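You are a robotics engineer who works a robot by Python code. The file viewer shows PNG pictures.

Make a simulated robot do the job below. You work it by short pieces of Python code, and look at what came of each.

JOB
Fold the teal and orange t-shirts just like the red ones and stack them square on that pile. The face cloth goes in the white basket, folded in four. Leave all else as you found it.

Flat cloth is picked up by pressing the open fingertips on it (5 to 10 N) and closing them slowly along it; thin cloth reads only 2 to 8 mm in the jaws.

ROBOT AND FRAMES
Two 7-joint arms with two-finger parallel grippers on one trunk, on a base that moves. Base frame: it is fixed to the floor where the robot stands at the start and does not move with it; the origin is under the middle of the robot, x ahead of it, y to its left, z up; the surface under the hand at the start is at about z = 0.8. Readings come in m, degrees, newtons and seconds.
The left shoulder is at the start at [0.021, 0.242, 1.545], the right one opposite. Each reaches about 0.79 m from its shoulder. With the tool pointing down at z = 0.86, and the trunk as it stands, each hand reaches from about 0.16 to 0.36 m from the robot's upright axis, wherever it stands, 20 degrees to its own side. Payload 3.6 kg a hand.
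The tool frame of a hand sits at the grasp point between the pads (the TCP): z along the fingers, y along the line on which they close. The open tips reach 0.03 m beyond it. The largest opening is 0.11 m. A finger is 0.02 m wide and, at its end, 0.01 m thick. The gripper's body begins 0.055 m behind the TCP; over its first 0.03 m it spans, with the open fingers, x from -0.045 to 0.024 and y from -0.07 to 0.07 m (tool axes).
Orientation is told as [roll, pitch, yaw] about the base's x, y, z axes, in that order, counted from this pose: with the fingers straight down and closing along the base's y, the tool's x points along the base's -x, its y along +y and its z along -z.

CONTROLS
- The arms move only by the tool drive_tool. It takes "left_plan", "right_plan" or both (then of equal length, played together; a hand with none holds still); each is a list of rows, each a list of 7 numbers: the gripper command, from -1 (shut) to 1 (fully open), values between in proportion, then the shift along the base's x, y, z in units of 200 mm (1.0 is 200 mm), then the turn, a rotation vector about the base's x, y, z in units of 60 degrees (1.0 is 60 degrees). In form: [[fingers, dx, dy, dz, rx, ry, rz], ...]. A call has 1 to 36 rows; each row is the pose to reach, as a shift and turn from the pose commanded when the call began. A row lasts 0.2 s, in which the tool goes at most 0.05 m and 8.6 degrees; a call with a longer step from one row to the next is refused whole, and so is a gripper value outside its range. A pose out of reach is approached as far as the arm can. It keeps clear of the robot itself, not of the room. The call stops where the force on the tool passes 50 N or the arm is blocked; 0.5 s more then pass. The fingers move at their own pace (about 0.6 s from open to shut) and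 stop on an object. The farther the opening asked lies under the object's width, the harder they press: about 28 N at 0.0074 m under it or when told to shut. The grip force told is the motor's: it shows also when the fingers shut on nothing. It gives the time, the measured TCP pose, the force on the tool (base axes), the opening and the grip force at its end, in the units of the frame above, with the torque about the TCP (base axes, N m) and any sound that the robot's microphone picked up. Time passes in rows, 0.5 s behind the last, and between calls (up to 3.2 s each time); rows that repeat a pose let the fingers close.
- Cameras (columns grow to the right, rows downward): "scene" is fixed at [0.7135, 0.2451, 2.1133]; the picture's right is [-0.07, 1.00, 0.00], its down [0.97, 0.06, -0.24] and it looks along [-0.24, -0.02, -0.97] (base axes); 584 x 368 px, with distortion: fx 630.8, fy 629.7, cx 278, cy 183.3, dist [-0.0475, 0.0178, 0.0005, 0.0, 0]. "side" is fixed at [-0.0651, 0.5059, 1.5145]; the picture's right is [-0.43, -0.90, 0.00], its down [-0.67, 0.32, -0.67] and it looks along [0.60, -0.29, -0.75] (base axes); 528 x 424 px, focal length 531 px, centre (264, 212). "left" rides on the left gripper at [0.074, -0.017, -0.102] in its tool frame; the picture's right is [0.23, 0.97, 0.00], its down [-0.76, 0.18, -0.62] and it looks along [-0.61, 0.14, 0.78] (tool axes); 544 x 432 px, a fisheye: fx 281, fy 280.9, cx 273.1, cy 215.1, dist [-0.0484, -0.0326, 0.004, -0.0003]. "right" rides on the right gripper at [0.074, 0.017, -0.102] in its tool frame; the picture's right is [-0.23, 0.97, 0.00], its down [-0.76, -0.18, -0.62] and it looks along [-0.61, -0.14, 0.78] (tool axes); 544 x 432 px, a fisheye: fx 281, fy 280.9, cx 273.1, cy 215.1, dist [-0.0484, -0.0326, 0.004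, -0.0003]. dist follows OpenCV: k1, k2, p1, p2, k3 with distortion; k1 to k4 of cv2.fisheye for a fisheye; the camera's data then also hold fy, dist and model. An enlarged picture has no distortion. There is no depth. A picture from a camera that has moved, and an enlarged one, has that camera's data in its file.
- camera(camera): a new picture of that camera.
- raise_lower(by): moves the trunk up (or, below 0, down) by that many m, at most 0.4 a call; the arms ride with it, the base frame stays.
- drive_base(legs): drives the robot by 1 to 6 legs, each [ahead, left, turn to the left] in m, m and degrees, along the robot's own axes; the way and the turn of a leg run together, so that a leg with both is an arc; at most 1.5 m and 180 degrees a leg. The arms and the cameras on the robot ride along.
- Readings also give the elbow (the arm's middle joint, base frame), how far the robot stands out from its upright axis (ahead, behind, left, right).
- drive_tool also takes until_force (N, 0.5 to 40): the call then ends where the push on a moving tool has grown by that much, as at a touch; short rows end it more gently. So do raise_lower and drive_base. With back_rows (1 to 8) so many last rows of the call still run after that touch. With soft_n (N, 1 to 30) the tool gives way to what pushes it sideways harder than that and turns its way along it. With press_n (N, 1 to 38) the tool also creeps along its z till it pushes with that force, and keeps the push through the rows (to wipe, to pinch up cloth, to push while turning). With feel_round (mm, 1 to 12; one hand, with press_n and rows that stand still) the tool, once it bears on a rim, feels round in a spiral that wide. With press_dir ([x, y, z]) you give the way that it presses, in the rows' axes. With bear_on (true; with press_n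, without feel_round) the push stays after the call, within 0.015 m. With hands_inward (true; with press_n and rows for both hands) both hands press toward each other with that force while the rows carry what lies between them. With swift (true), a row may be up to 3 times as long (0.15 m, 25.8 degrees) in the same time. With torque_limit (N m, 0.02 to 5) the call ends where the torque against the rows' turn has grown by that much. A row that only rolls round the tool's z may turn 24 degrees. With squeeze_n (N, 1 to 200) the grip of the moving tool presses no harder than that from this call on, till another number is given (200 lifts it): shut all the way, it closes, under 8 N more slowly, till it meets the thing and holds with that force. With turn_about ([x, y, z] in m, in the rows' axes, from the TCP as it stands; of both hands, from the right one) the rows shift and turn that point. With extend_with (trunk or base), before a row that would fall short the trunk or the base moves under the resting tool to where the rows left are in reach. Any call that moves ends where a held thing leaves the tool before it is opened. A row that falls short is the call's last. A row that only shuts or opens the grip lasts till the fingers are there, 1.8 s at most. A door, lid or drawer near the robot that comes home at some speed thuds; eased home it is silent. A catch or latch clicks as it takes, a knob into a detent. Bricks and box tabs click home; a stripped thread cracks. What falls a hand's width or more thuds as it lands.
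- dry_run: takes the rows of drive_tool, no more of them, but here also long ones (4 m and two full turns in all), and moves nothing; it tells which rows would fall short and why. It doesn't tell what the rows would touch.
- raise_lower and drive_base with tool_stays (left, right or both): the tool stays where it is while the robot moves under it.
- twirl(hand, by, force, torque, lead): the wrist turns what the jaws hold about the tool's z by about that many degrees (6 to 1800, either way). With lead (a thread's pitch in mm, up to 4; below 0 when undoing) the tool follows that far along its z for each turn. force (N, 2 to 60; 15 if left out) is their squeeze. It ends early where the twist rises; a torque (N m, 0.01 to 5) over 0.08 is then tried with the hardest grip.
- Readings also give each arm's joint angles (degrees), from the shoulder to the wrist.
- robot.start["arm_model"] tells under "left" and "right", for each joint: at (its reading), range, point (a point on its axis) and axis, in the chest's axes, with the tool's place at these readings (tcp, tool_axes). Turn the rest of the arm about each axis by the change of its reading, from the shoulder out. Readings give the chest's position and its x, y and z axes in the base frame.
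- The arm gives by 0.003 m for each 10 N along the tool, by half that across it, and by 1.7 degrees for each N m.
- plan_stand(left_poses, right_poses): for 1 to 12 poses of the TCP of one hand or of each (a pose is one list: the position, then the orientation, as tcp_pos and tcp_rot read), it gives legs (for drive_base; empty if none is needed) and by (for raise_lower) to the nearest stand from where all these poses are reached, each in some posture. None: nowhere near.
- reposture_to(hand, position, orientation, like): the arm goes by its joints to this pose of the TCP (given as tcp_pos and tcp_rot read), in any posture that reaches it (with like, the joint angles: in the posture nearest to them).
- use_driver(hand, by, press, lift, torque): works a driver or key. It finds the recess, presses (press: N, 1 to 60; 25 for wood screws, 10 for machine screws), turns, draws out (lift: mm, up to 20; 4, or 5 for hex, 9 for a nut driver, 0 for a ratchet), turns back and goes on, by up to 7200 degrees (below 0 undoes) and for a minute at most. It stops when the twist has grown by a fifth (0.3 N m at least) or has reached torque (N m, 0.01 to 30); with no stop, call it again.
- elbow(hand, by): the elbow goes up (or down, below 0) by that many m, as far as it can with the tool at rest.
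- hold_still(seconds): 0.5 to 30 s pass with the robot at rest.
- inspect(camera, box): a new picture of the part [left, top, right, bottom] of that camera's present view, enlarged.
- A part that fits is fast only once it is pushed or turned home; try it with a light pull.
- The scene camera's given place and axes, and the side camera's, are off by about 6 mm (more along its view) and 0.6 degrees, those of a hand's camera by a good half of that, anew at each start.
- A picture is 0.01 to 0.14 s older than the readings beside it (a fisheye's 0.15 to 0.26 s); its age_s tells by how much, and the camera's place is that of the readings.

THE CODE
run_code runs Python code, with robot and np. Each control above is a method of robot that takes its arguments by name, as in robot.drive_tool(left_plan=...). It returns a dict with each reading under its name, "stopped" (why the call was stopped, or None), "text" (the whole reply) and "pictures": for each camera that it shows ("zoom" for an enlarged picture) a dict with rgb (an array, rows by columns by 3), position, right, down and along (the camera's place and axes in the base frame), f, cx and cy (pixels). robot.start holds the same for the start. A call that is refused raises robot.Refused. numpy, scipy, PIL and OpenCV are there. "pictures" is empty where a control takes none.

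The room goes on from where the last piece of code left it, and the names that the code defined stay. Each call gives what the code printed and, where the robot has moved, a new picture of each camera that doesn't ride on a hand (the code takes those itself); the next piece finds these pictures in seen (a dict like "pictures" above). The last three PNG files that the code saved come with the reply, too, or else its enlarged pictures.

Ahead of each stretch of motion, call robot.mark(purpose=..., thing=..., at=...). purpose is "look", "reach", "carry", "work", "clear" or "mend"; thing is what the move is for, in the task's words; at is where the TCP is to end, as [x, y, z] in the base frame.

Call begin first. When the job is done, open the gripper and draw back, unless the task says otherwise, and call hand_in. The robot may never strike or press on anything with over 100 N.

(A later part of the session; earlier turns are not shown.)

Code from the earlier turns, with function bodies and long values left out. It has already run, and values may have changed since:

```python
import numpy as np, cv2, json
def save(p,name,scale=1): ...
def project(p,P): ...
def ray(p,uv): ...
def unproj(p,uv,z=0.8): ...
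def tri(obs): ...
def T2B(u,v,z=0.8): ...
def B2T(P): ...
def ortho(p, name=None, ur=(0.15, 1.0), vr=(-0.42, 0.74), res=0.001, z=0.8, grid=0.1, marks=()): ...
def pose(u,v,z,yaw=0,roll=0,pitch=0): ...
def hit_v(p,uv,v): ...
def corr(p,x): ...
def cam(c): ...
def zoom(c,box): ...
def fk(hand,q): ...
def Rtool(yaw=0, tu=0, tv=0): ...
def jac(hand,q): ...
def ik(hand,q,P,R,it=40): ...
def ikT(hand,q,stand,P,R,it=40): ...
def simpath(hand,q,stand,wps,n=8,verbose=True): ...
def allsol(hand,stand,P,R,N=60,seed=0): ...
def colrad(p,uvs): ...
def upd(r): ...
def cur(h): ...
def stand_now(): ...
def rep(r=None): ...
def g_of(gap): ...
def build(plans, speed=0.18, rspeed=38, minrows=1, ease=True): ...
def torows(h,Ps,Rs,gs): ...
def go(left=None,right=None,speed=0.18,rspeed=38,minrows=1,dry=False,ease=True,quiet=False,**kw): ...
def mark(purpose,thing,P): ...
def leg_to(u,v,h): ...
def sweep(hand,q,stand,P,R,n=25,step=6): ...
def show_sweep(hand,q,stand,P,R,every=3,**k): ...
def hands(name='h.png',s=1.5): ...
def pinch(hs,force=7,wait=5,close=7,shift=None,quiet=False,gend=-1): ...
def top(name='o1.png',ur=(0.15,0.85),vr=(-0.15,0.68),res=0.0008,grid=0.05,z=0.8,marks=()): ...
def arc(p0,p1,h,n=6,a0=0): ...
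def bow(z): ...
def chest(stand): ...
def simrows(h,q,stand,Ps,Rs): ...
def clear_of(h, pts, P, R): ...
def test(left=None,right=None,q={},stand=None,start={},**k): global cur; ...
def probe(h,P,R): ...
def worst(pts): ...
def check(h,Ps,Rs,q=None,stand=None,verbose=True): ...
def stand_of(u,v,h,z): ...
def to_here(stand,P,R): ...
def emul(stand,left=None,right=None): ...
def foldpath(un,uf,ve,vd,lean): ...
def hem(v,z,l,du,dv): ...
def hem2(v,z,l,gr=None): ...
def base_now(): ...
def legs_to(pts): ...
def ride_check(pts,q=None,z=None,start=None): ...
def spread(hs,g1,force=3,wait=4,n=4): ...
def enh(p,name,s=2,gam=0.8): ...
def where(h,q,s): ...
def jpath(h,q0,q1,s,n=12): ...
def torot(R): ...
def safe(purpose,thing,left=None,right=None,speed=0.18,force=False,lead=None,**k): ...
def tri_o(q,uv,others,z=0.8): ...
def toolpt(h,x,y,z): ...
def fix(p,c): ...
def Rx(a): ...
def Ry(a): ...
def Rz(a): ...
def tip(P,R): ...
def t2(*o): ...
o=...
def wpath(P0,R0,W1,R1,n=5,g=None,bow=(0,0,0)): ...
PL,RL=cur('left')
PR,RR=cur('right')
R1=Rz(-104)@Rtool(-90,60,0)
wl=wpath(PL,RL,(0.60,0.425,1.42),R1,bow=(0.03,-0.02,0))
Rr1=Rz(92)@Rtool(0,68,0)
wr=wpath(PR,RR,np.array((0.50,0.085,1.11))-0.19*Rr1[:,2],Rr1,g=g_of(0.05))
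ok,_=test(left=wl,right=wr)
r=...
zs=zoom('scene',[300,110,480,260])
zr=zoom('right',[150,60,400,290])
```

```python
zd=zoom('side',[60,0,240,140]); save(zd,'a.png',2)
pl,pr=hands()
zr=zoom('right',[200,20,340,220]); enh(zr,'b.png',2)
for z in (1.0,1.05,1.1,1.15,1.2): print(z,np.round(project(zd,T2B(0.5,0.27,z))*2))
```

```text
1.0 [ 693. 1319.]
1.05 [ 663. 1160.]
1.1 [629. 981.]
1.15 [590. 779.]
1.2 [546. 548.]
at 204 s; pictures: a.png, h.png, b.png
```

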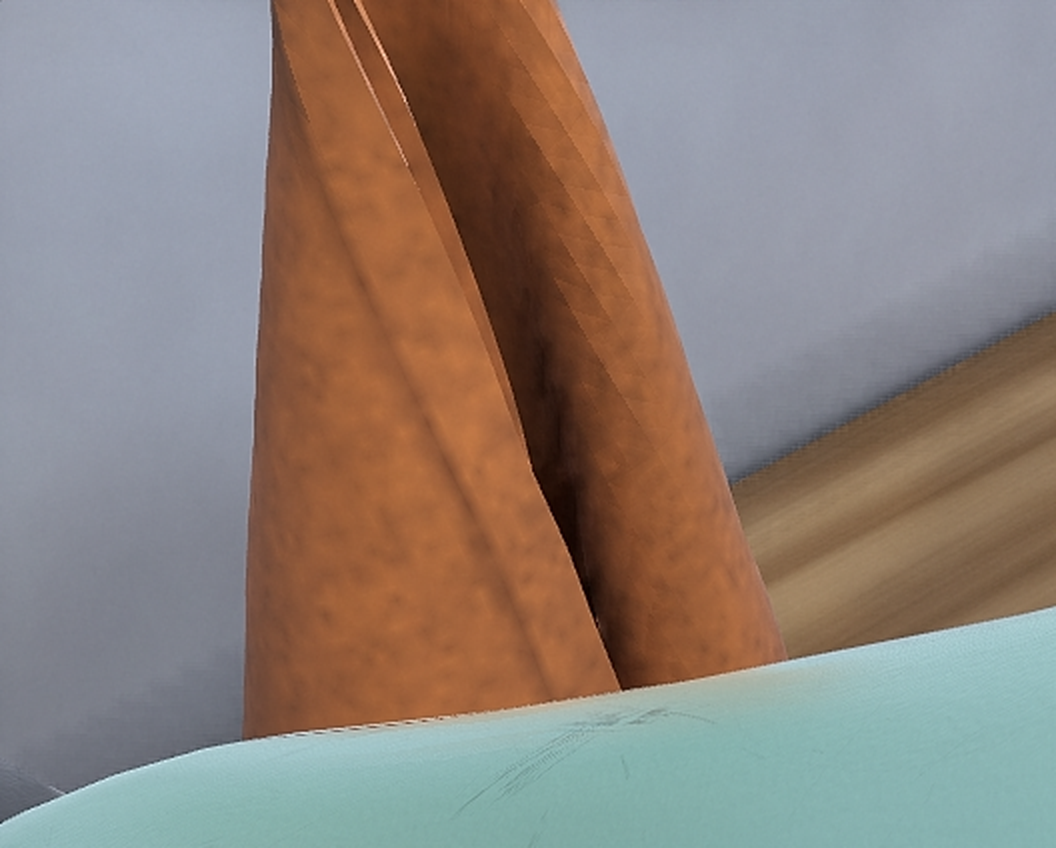

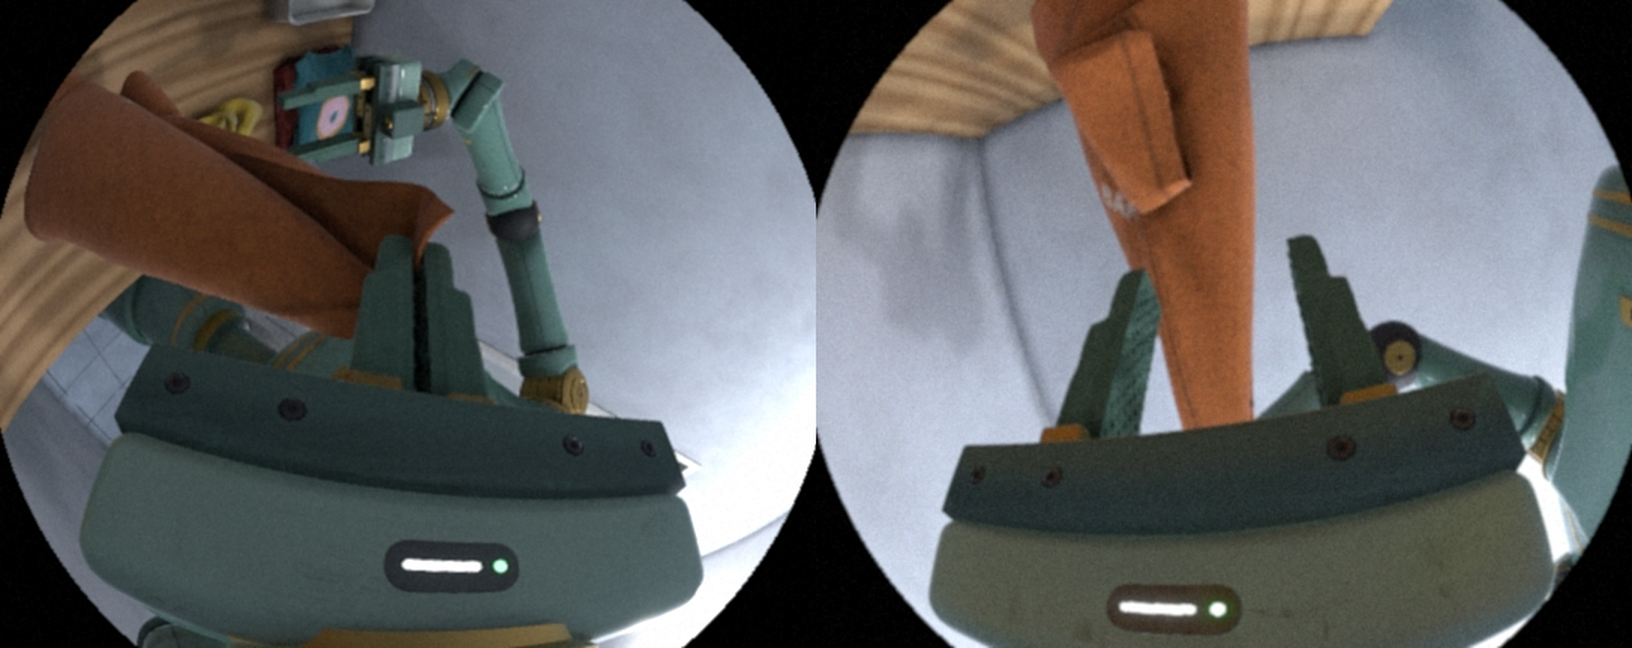

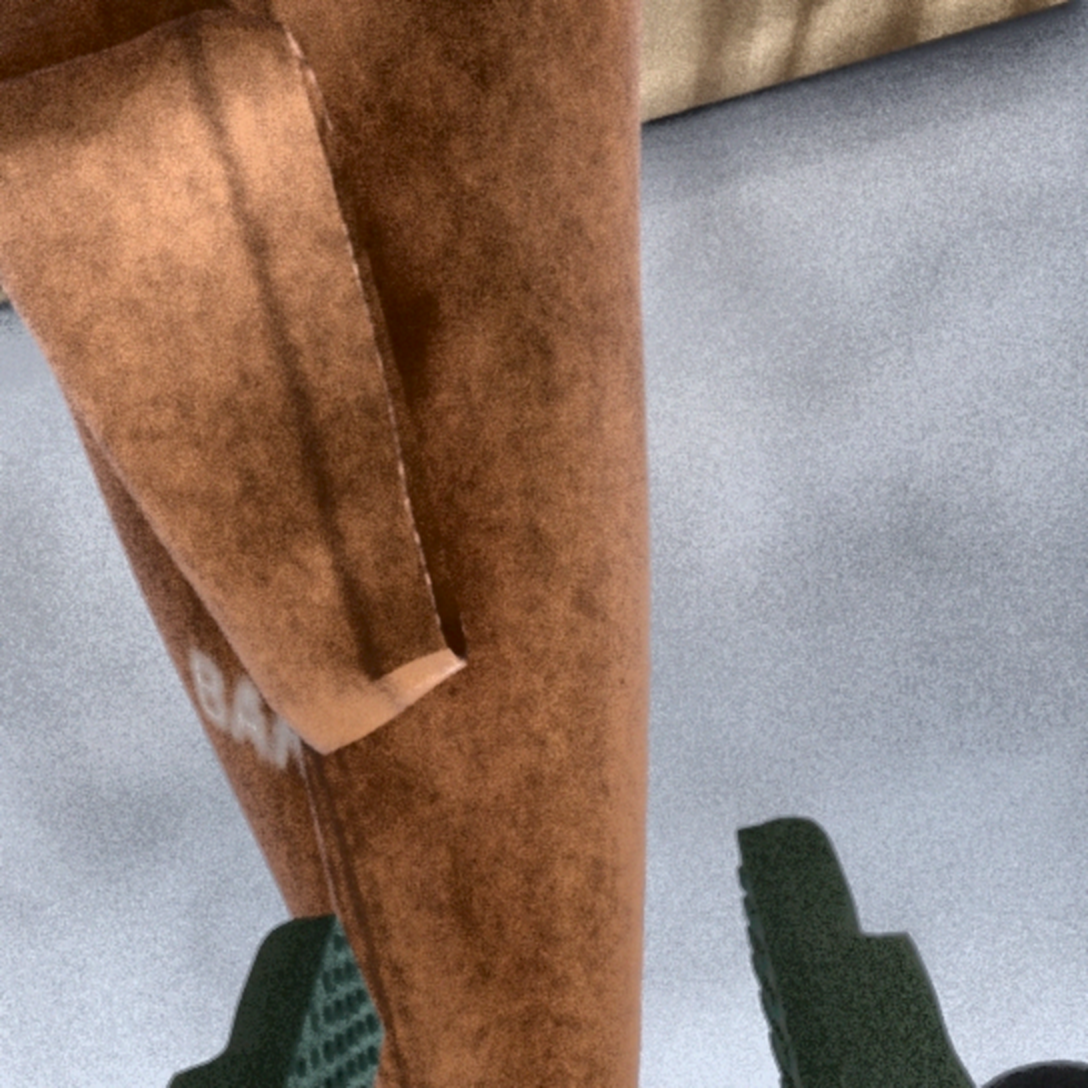

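```python
PR,RR=cur('right')
Rr2=Rz(58)@Rtool(0,68,0)
wr=wpath(PR,RR,np.array((0.43,0.15,1.12))-0.19*Rr2[:,2],Rr2,g=g_of(0.045),n=4)
print([np.round(w[0],3) for w in wr]); ok,_=test(right=wr)
if ok:
    r=safe('reach','orange t-shirt',right=wr)
    pl,pr=hands()
    zr=zoom('right',[170,20,400,250]); enh(zr,'b.png',2)
    zd=zoom('side',[60,0,240,140]); save(zd,'a.png',2)
```

```text
[array([0.484, 0.107, 1.112]), array([0.467, 0.125, 1.115]), array([0.449, 0.139, 1.117]), array([0.43, 0.15, 1.12])]
right OK err 0.000 mg [ 81.  52.  79.  31.  33. 108. 106.] wall 0.027 elb 0.022 worst 0.012 low 1.058 q [ 15.  29. -52. 113.  41. -35.   6.] elb [ 0.165 -0.232  1.177]
right OK err 0.000 mg [ 81.  52.  79.  31.  33. 108. 106.] wall 0.027 elb 0.022 worst 0.012 low 1.058 q [ 15.  29. -52. 113.  41. -35.   6.] elb [ 0.165 -0.232  1.177]
6 rows; every row is in reach
6 rows
stopped: None t 205.6
left T [0.5609 0.2652 1.3254] z-ax [-0.21 -0.84 -0.5 ] yaw 166 gap 0.0026 F [ 0.5  0.3 -0.1] elb [0.34  0.452 1.296] q [  55.   14.  -14.   69.  143. -141. -100.]
right T [0.4299 0.1504 1.1208] z-ax [ 0.49  0.79 -0.37] yaw 58 gap 0.0446 F [-0.1  0.1 -0.5] elb [ 0.168 -0.235  1.18 ] q [ 16.  30. -53. 114.  39. -34.   8.]
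stand [0.059 0.139 0.3   1.449]
at 206 s; pictures: scene, side, h.png, b.png, a.png
```

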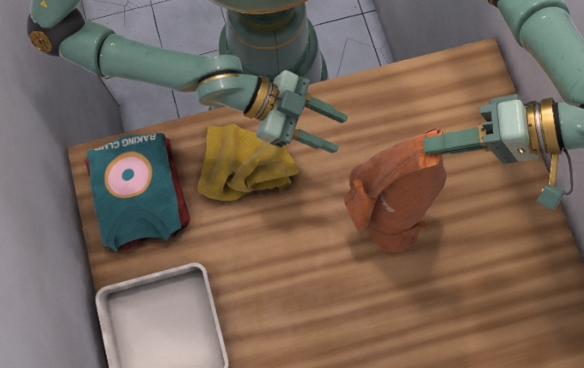

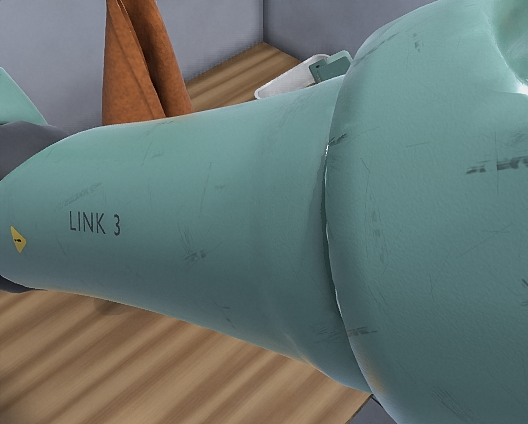

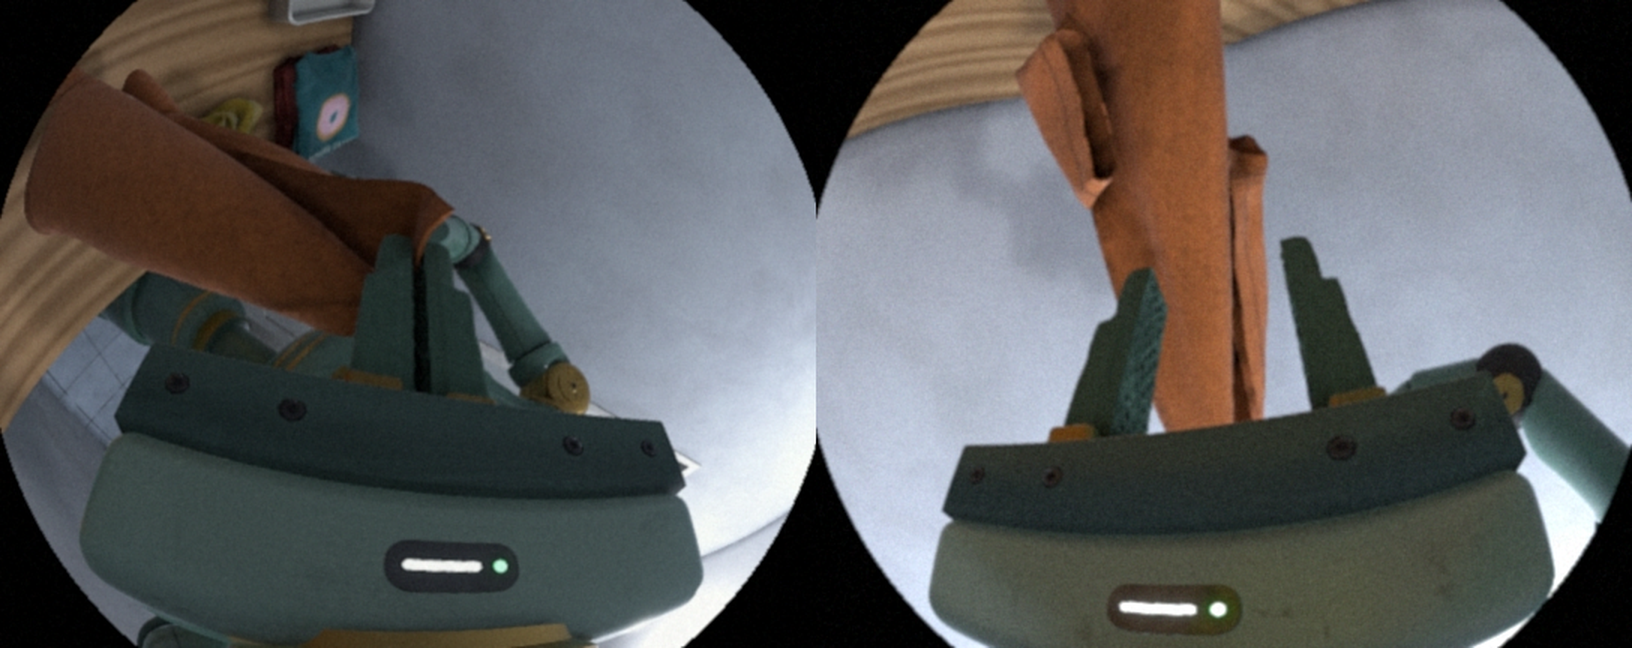

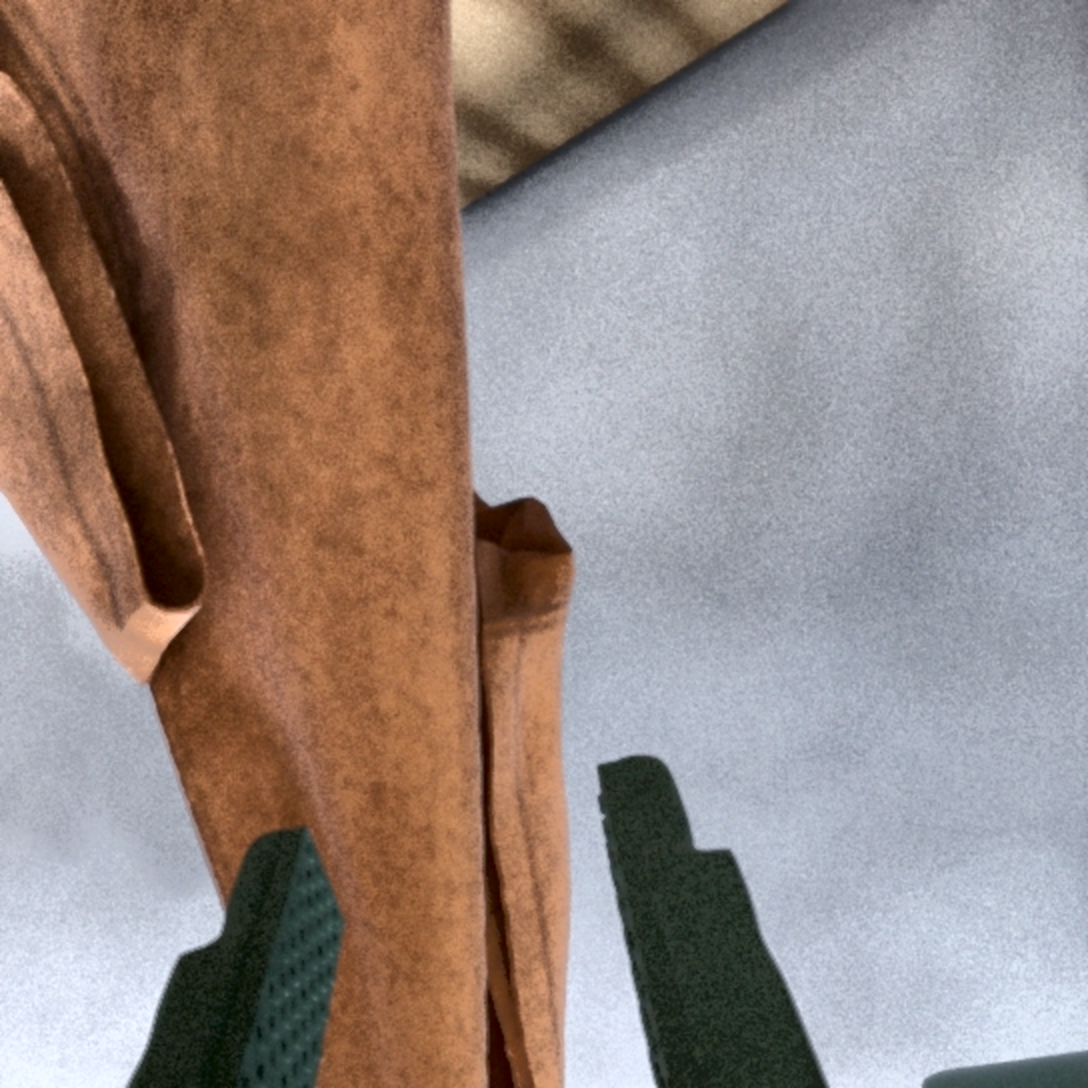

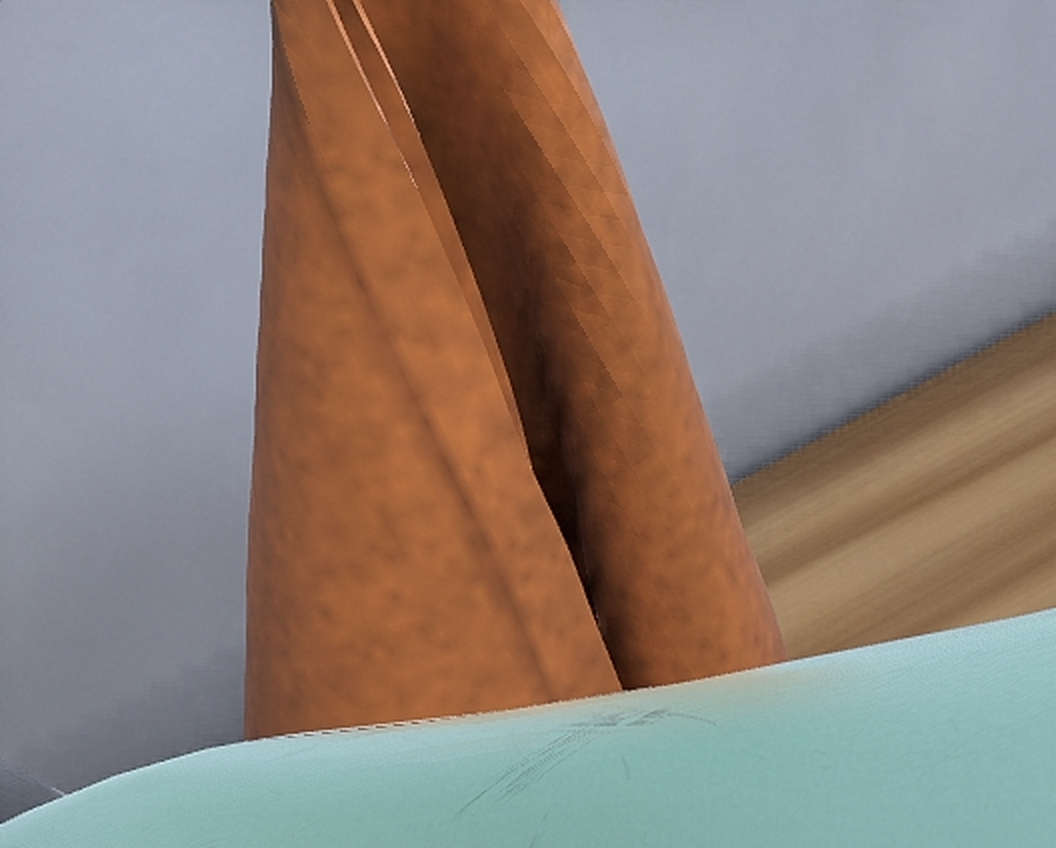

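```python
def line_hit(pa,pxa,pb,poly):
    best=None
    poly=np.array(poly,float)
    for i in range(len(poly)-1):
        for t in np.linspace(0,1,40):
            px=poly[i]*(1-t)+poly[i+1]*t
            P,e=tri([(pa,(pxa[0]/2,pxa[1]/2)),(pb,(px[0]/2,px[1]/2))])
            if best is None or e[0]<best[1]: best=(np.round(B2T(P),4),e[0],np.round(px))
    return best
hem=[(480,560),(483,620),(490,780),(495,900),(525,1088),(560,1400)]
for px in ((622,688),(570,550),(533,470)): print('hem',px,line_hit(zd,px,zr,hem))
rid=[(450,0),(475,500),(488,1088),(492,1400)]
for px in ((788,658),(730,490)): print('ridge (silhouettes)',line_hit(zd,px,zr,rid))
bend=[(572,550),(562,700),(570,900),(565,1088),(560,1400)]
for px in ((245,738),(248,560)): print('bend (silhouettes)',line_hit(zd,px,zr,bend))
o,d=ray(zr,(483/2,625/2)); 
for k in (0.18,0.2,0.22,0.24,0.26): print(k,np.round(B2T(o+d/np.linalg.norm(d)*k),3))
```

```text
hem (622, 688) (array([0.5068, 0.256 , 1.159 ]), 0.0, array([503., 953.]))
hem (570, 550) (array([0.5109, 0.2589, 1.1886]), 0.0001, array([ 518., 1045.]))
hem (533, 470) (array([0.5139, 0.2614, 1.2046]), 0.0001, array([ 525., 1088.]))
ridge (silhouettes) (array([0.4931, 0.2287, 1.1575]), 0.0007, array([486., 982.]))
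ridge (silhouettes) (array([0.5019, 0.2303, 1.1906]), 0.0005, array([ 488., 1096.]))
bend (silhouettes) (array([0.5264, 0.3194, 1.173 ]), 0.0002, array([569., 929.]))
bend (silhouettes) (array([0.528 , 0.3095, 1.2036]), 0.0, array([ 567., 1021.]))
Traceback (most recent call last):
  File "code99", line 16, in <module>
    o,d=ray(zr,(483/2,625/2));
    ^^^
ValueError: not enough values to unpack (expected 2, got 1)
at 206 s; pictures: none, as the robot has not moved
```

```python
PR,RR=cur('right')
Rr3=Rz(30)@Rtool(0,70,0)
wr=wpath(PR,RR,np.array((0.43,0.232,1.132))-0.19*Rr3[:,2],Rr3,g=g_of(0.045),n=3)
print([np.round(w[0],3) for w in wr]); ok,_=test(right=wr)
if ok:
    r=safe('reach','orange t-shirt',right=wr)
    pr_old,zr_old=pr,zr
    pl,pr=hands()
    zr=zoom('right',[170,20,400,250]); enh(zr,'b.png',2)
    zd=zoom('side',[60,0,240,140]); save(zd,'a.png',2)
```

```text
[array([0.433, 0.181, 1.125]), array([0.433, 0.208, 1.128]), array([0.43 , 0.232, 1.132])]
right OK err 0.000 mg [ 57.  13. 100.  31. 137. 119. 151.] wall 0.109 elb 0.104 worst 0.046 low 1.066 q [ -9. -10. -41. 107. -13. -42.  21.] elb [ 0.05  -0.031  1.146]
right OK err 0.000 mg [ 57.  13. 100.  31. 137. 119. 151.] wall 0.109 elb 0.104 worst 0.046 low 1.066 q [ -9. -10. -41. 107. -13. -42.  21.] elb [ 0.05  -0.031  1.146]
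4 rows; every row is in reach
4 rows
stopped: None t 208.1
left T [0.5605 0.266  1.3254] z-ax [-0.21 -0.84 -0.5 ] yaw 166 gap 0.0026 F [0.7 0.9 0.1] elb [0.34  0.452 1.296] q [  55.   14.  -14.   69.  143. -140. -100.]
right T [0.4304 0.2324 1.1316] z-ax [ 0.82  0.46 -0.35] yaw 30 gap 0.0446 F [-0.3  0.1 -0.5] elb [ 0.087 -0.068  1.137] q [ -1.  -2. -49. 108. -16. -49.  39.]
stand [0.058 0.14  0.3   1.448]
at 210 s; pictures: scene, side, h.png, b.png, a.png
```

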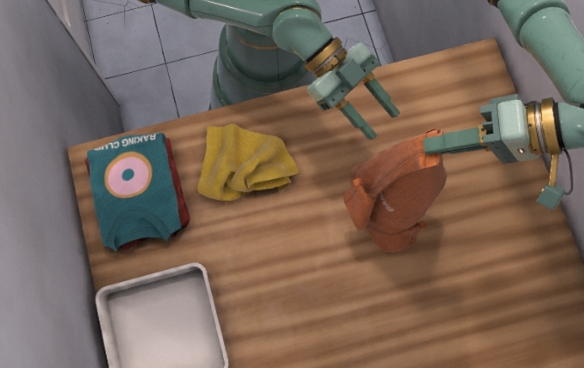

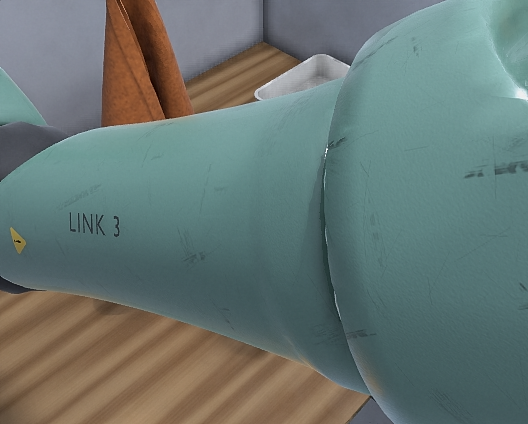

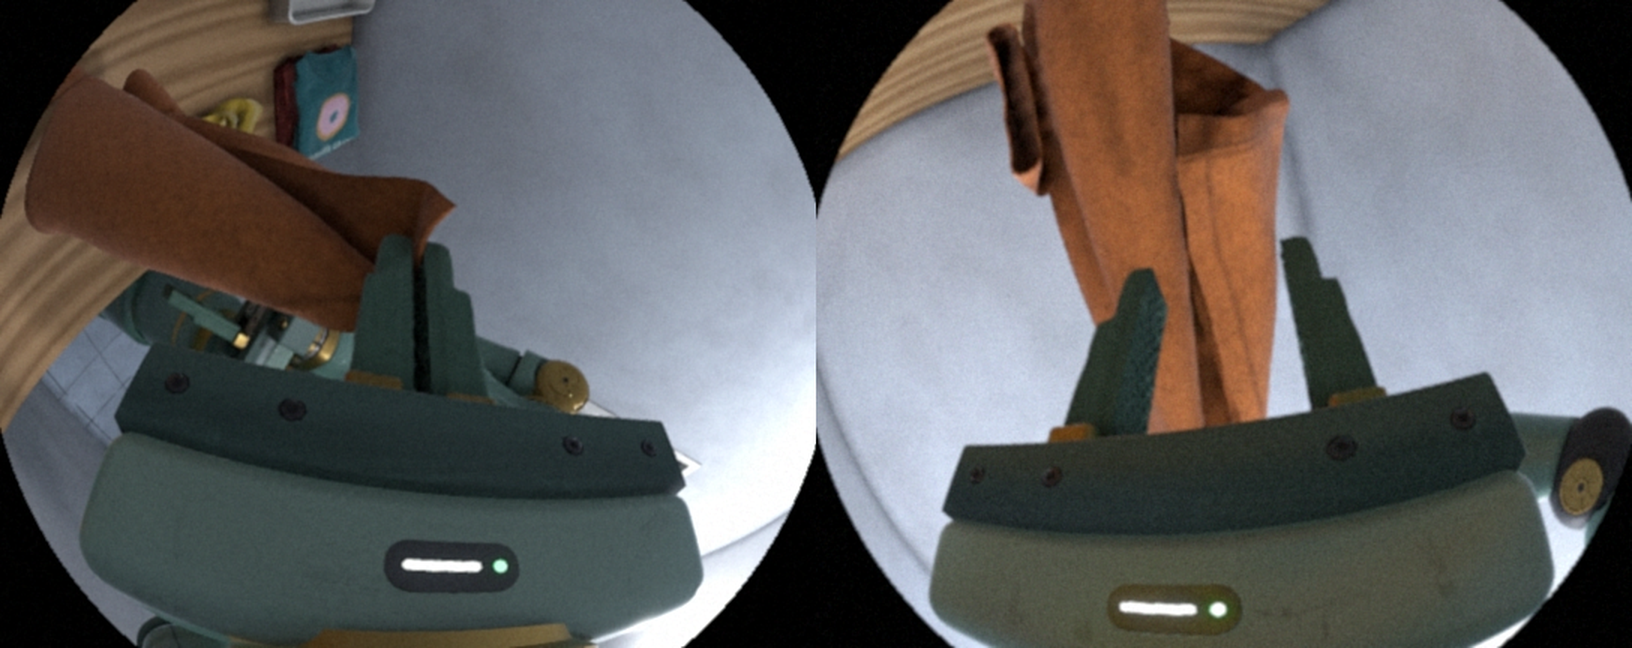

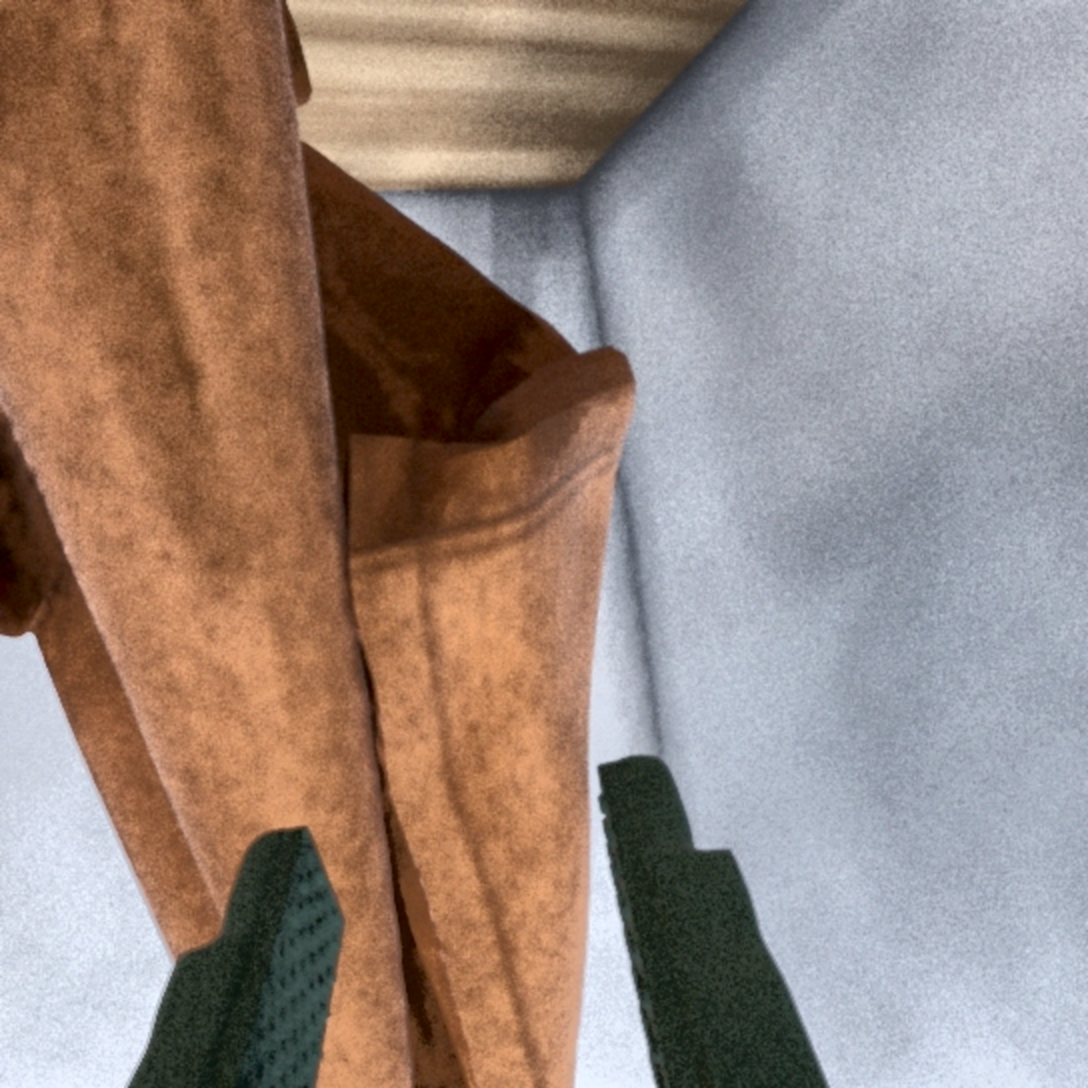

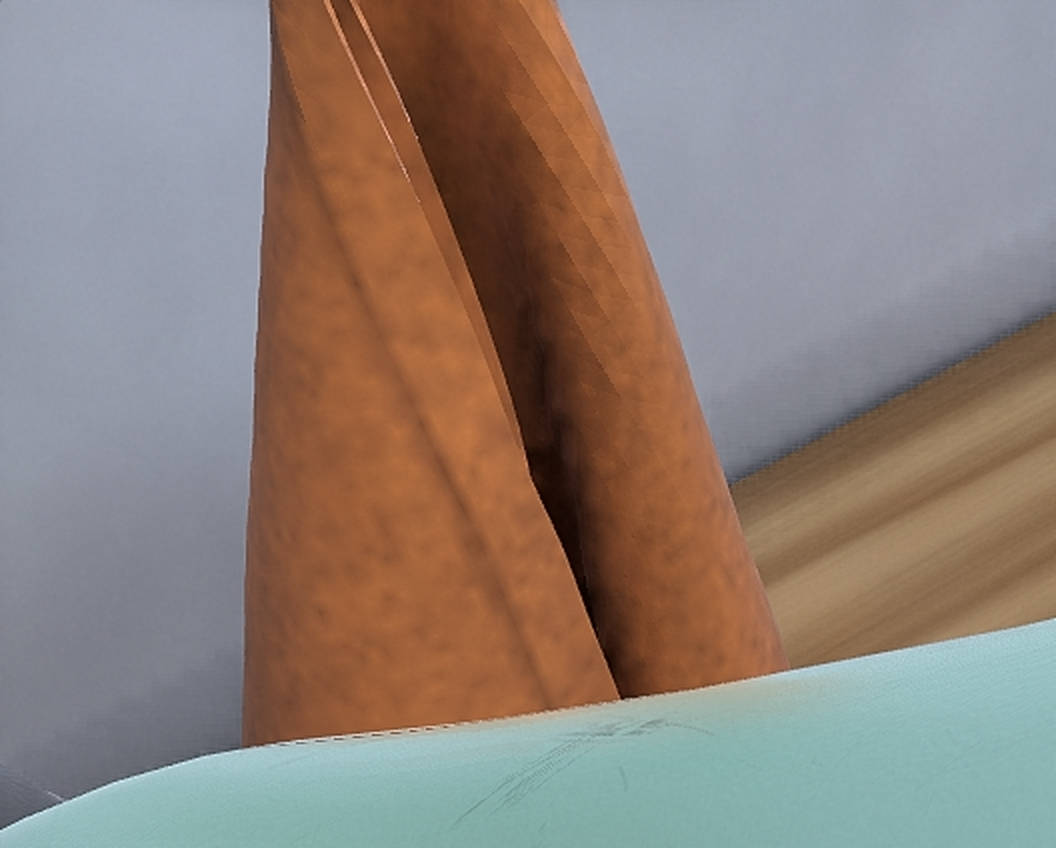

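```python
PL,RL=cur('left')
R1=Rz(-100)@Rtool(-42,58,0)
wl=[((0.565,0.268,1.33),R1,None)]
ok,_=test(left=wl)
if ok:
    r=safe('work','orange t-shirt',left=wl)
```

```text
left OK err 0.000 mg [112.  38. 123.  68.  21.  25.  74.] wall 0.090 elb 0.085 worst 0.012 low 1.226 q [  58.   21.  -24.   72.  140. -125.  -60.] elb [0.337 0.485 1.309]
left OK err 0.000 mg [112.  38. 123.  68.  21.  25.  74.] wall 0.090 elb 0.085 worst 0.012 low 1.226 q [  58.   21.  -24.   72.  140. -125.  -60.] elb [0.337 0.485 1.309]
8 rows; every row is in reach
8 rows
stopped: None t 211.5
left T [0.5649 0.2668 1.3299] z-ax [-0.14 -0.83 -0.53] yaw -126 gap 0.0026 F [0.2 0.2 0. ] elb [0.337 0.483 1.307] q [  57.   21.  -24.   73.  139. -125.  -59.]
right T [0.4299 0.2321 1.1318] z-ax [ 0.81  0.46 -0.35] yaw 30 gap 0.0446 F [-0.4  0.1 -0.4] elb [ 0.086 -0.068  1.137] q [ -1.  -2. -49. 108. -16. -49.  39.]
stand [0.058 0.139 0.3   1.449]
at 212 s; pictures: scene, side
```

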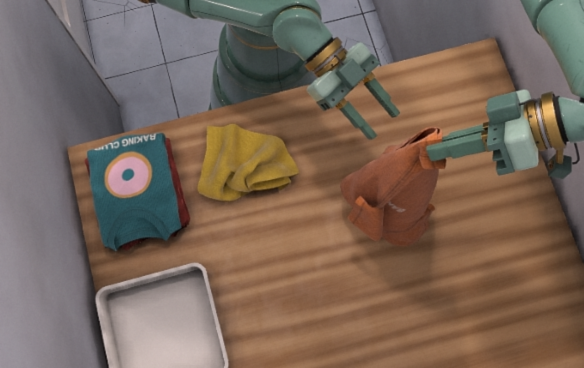

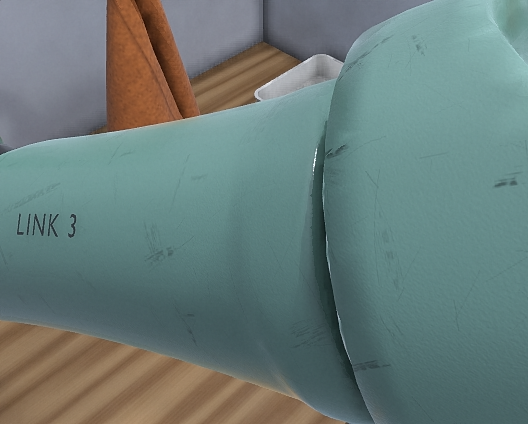

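```python
pl,pr=hands()
zs=zoom('scene',[300,110,480,260]); save(zs,'b.png',2)
zd=zoom('side',[60,0,240,140]); save(zd,'a.png',2)
```

```text
at 214 s; pictures: h.png, b.png, a.png
```

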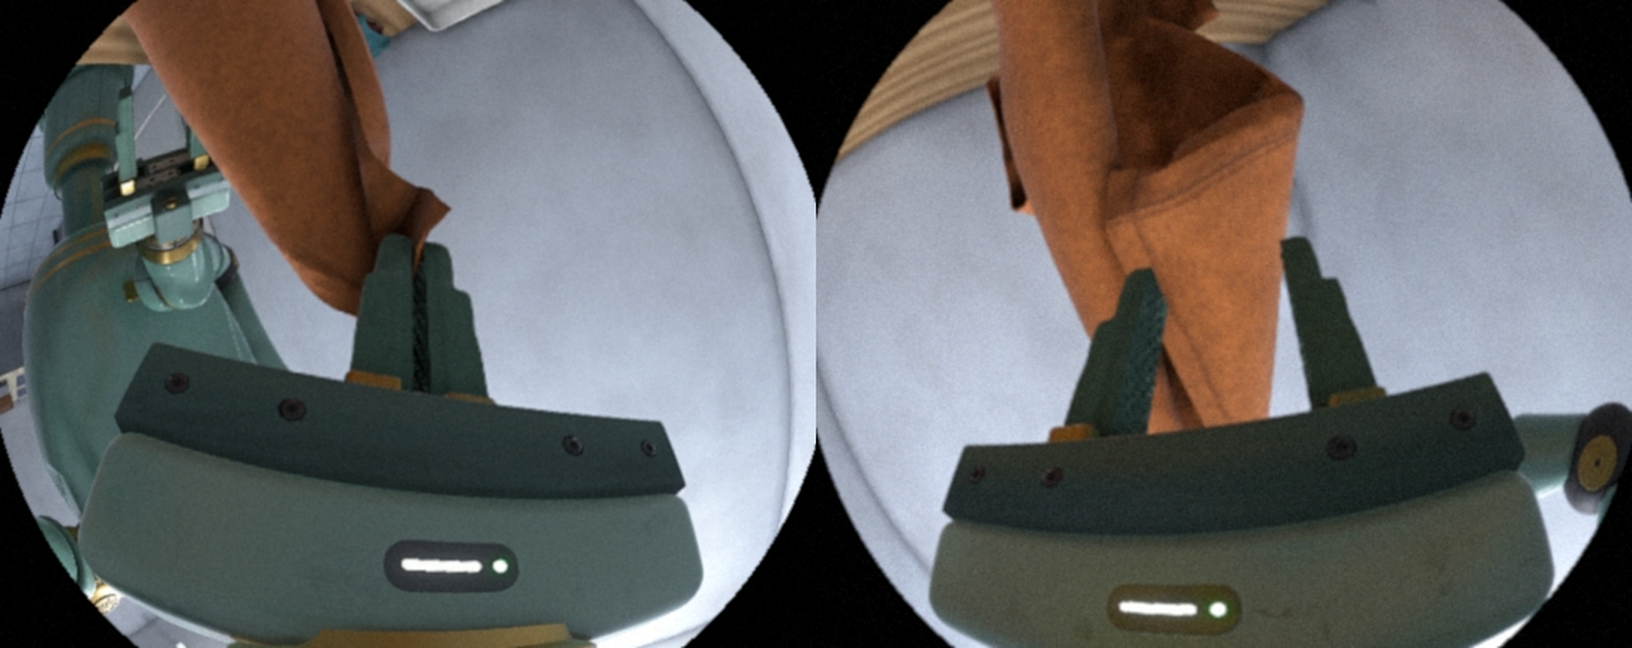

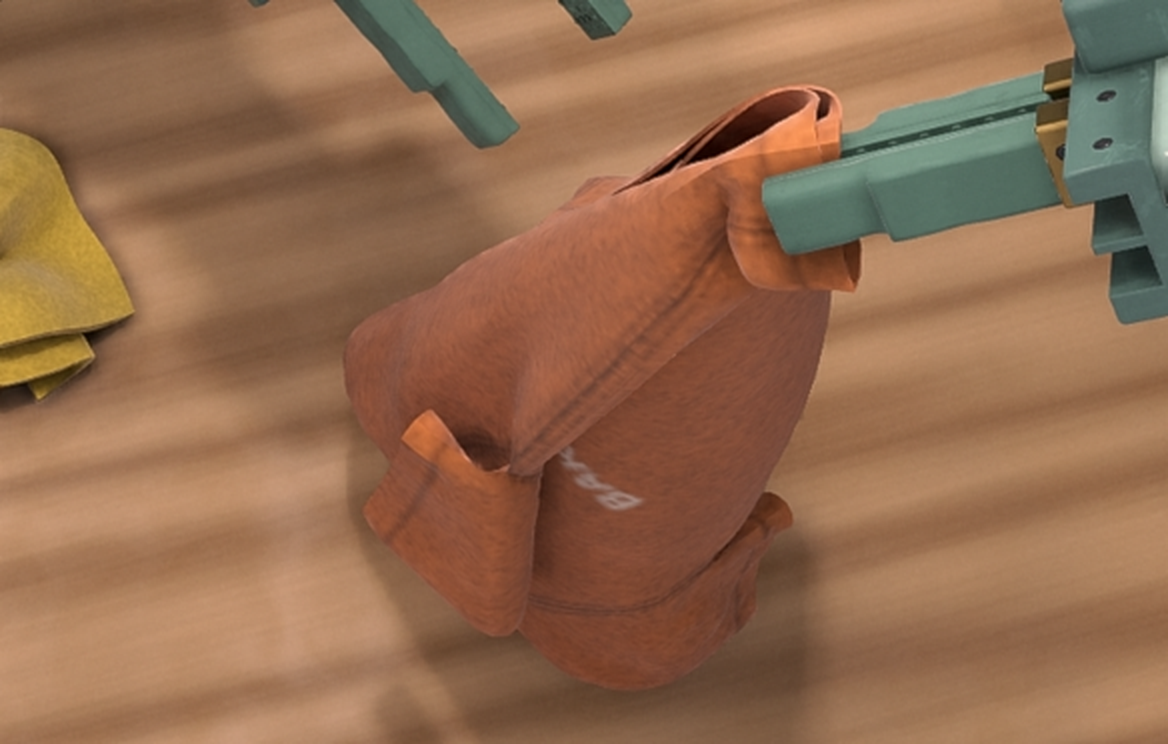

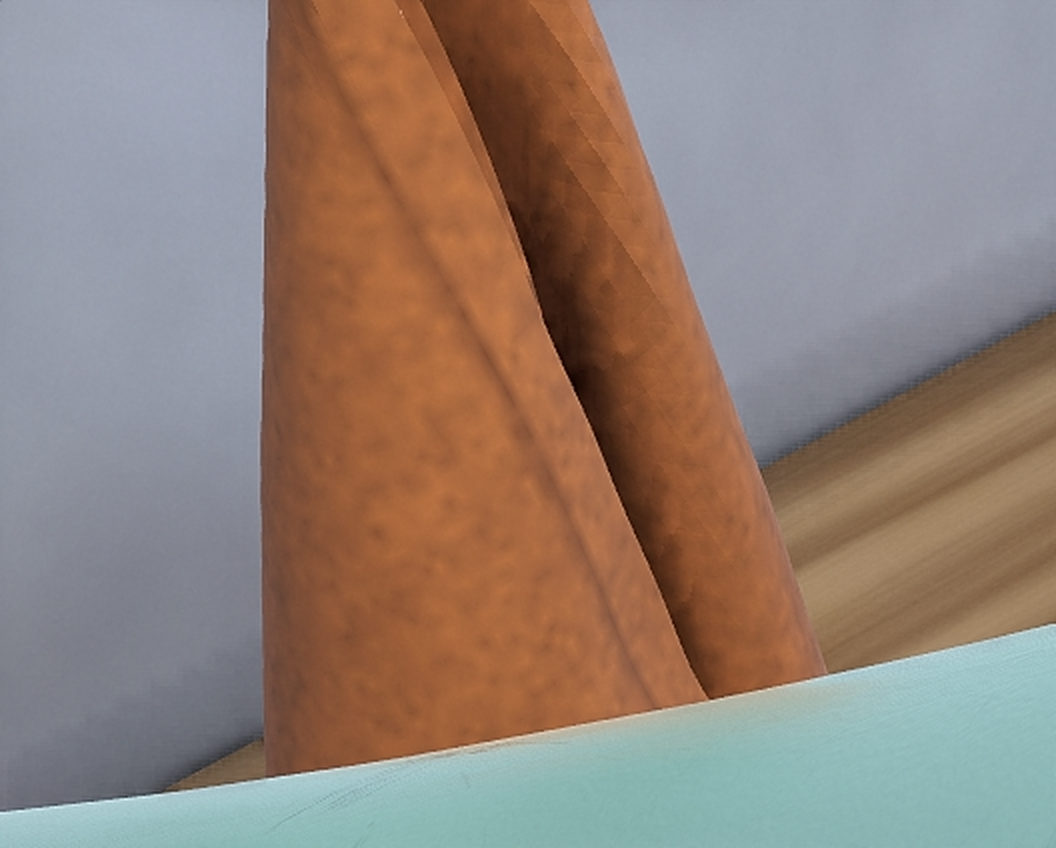

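```python
zr=zoom('right',[130,20,380,270]); enh(zr,'b.png',2)
zl=zoom('left',[120,0,330,200]); enh(zl,'c.png',2)
zs=zoom('scene',[345,125,440,200]); save(zs,'a.png',2)
```

```text
at 214 s; pictures: b.png, c.png, a.png
```

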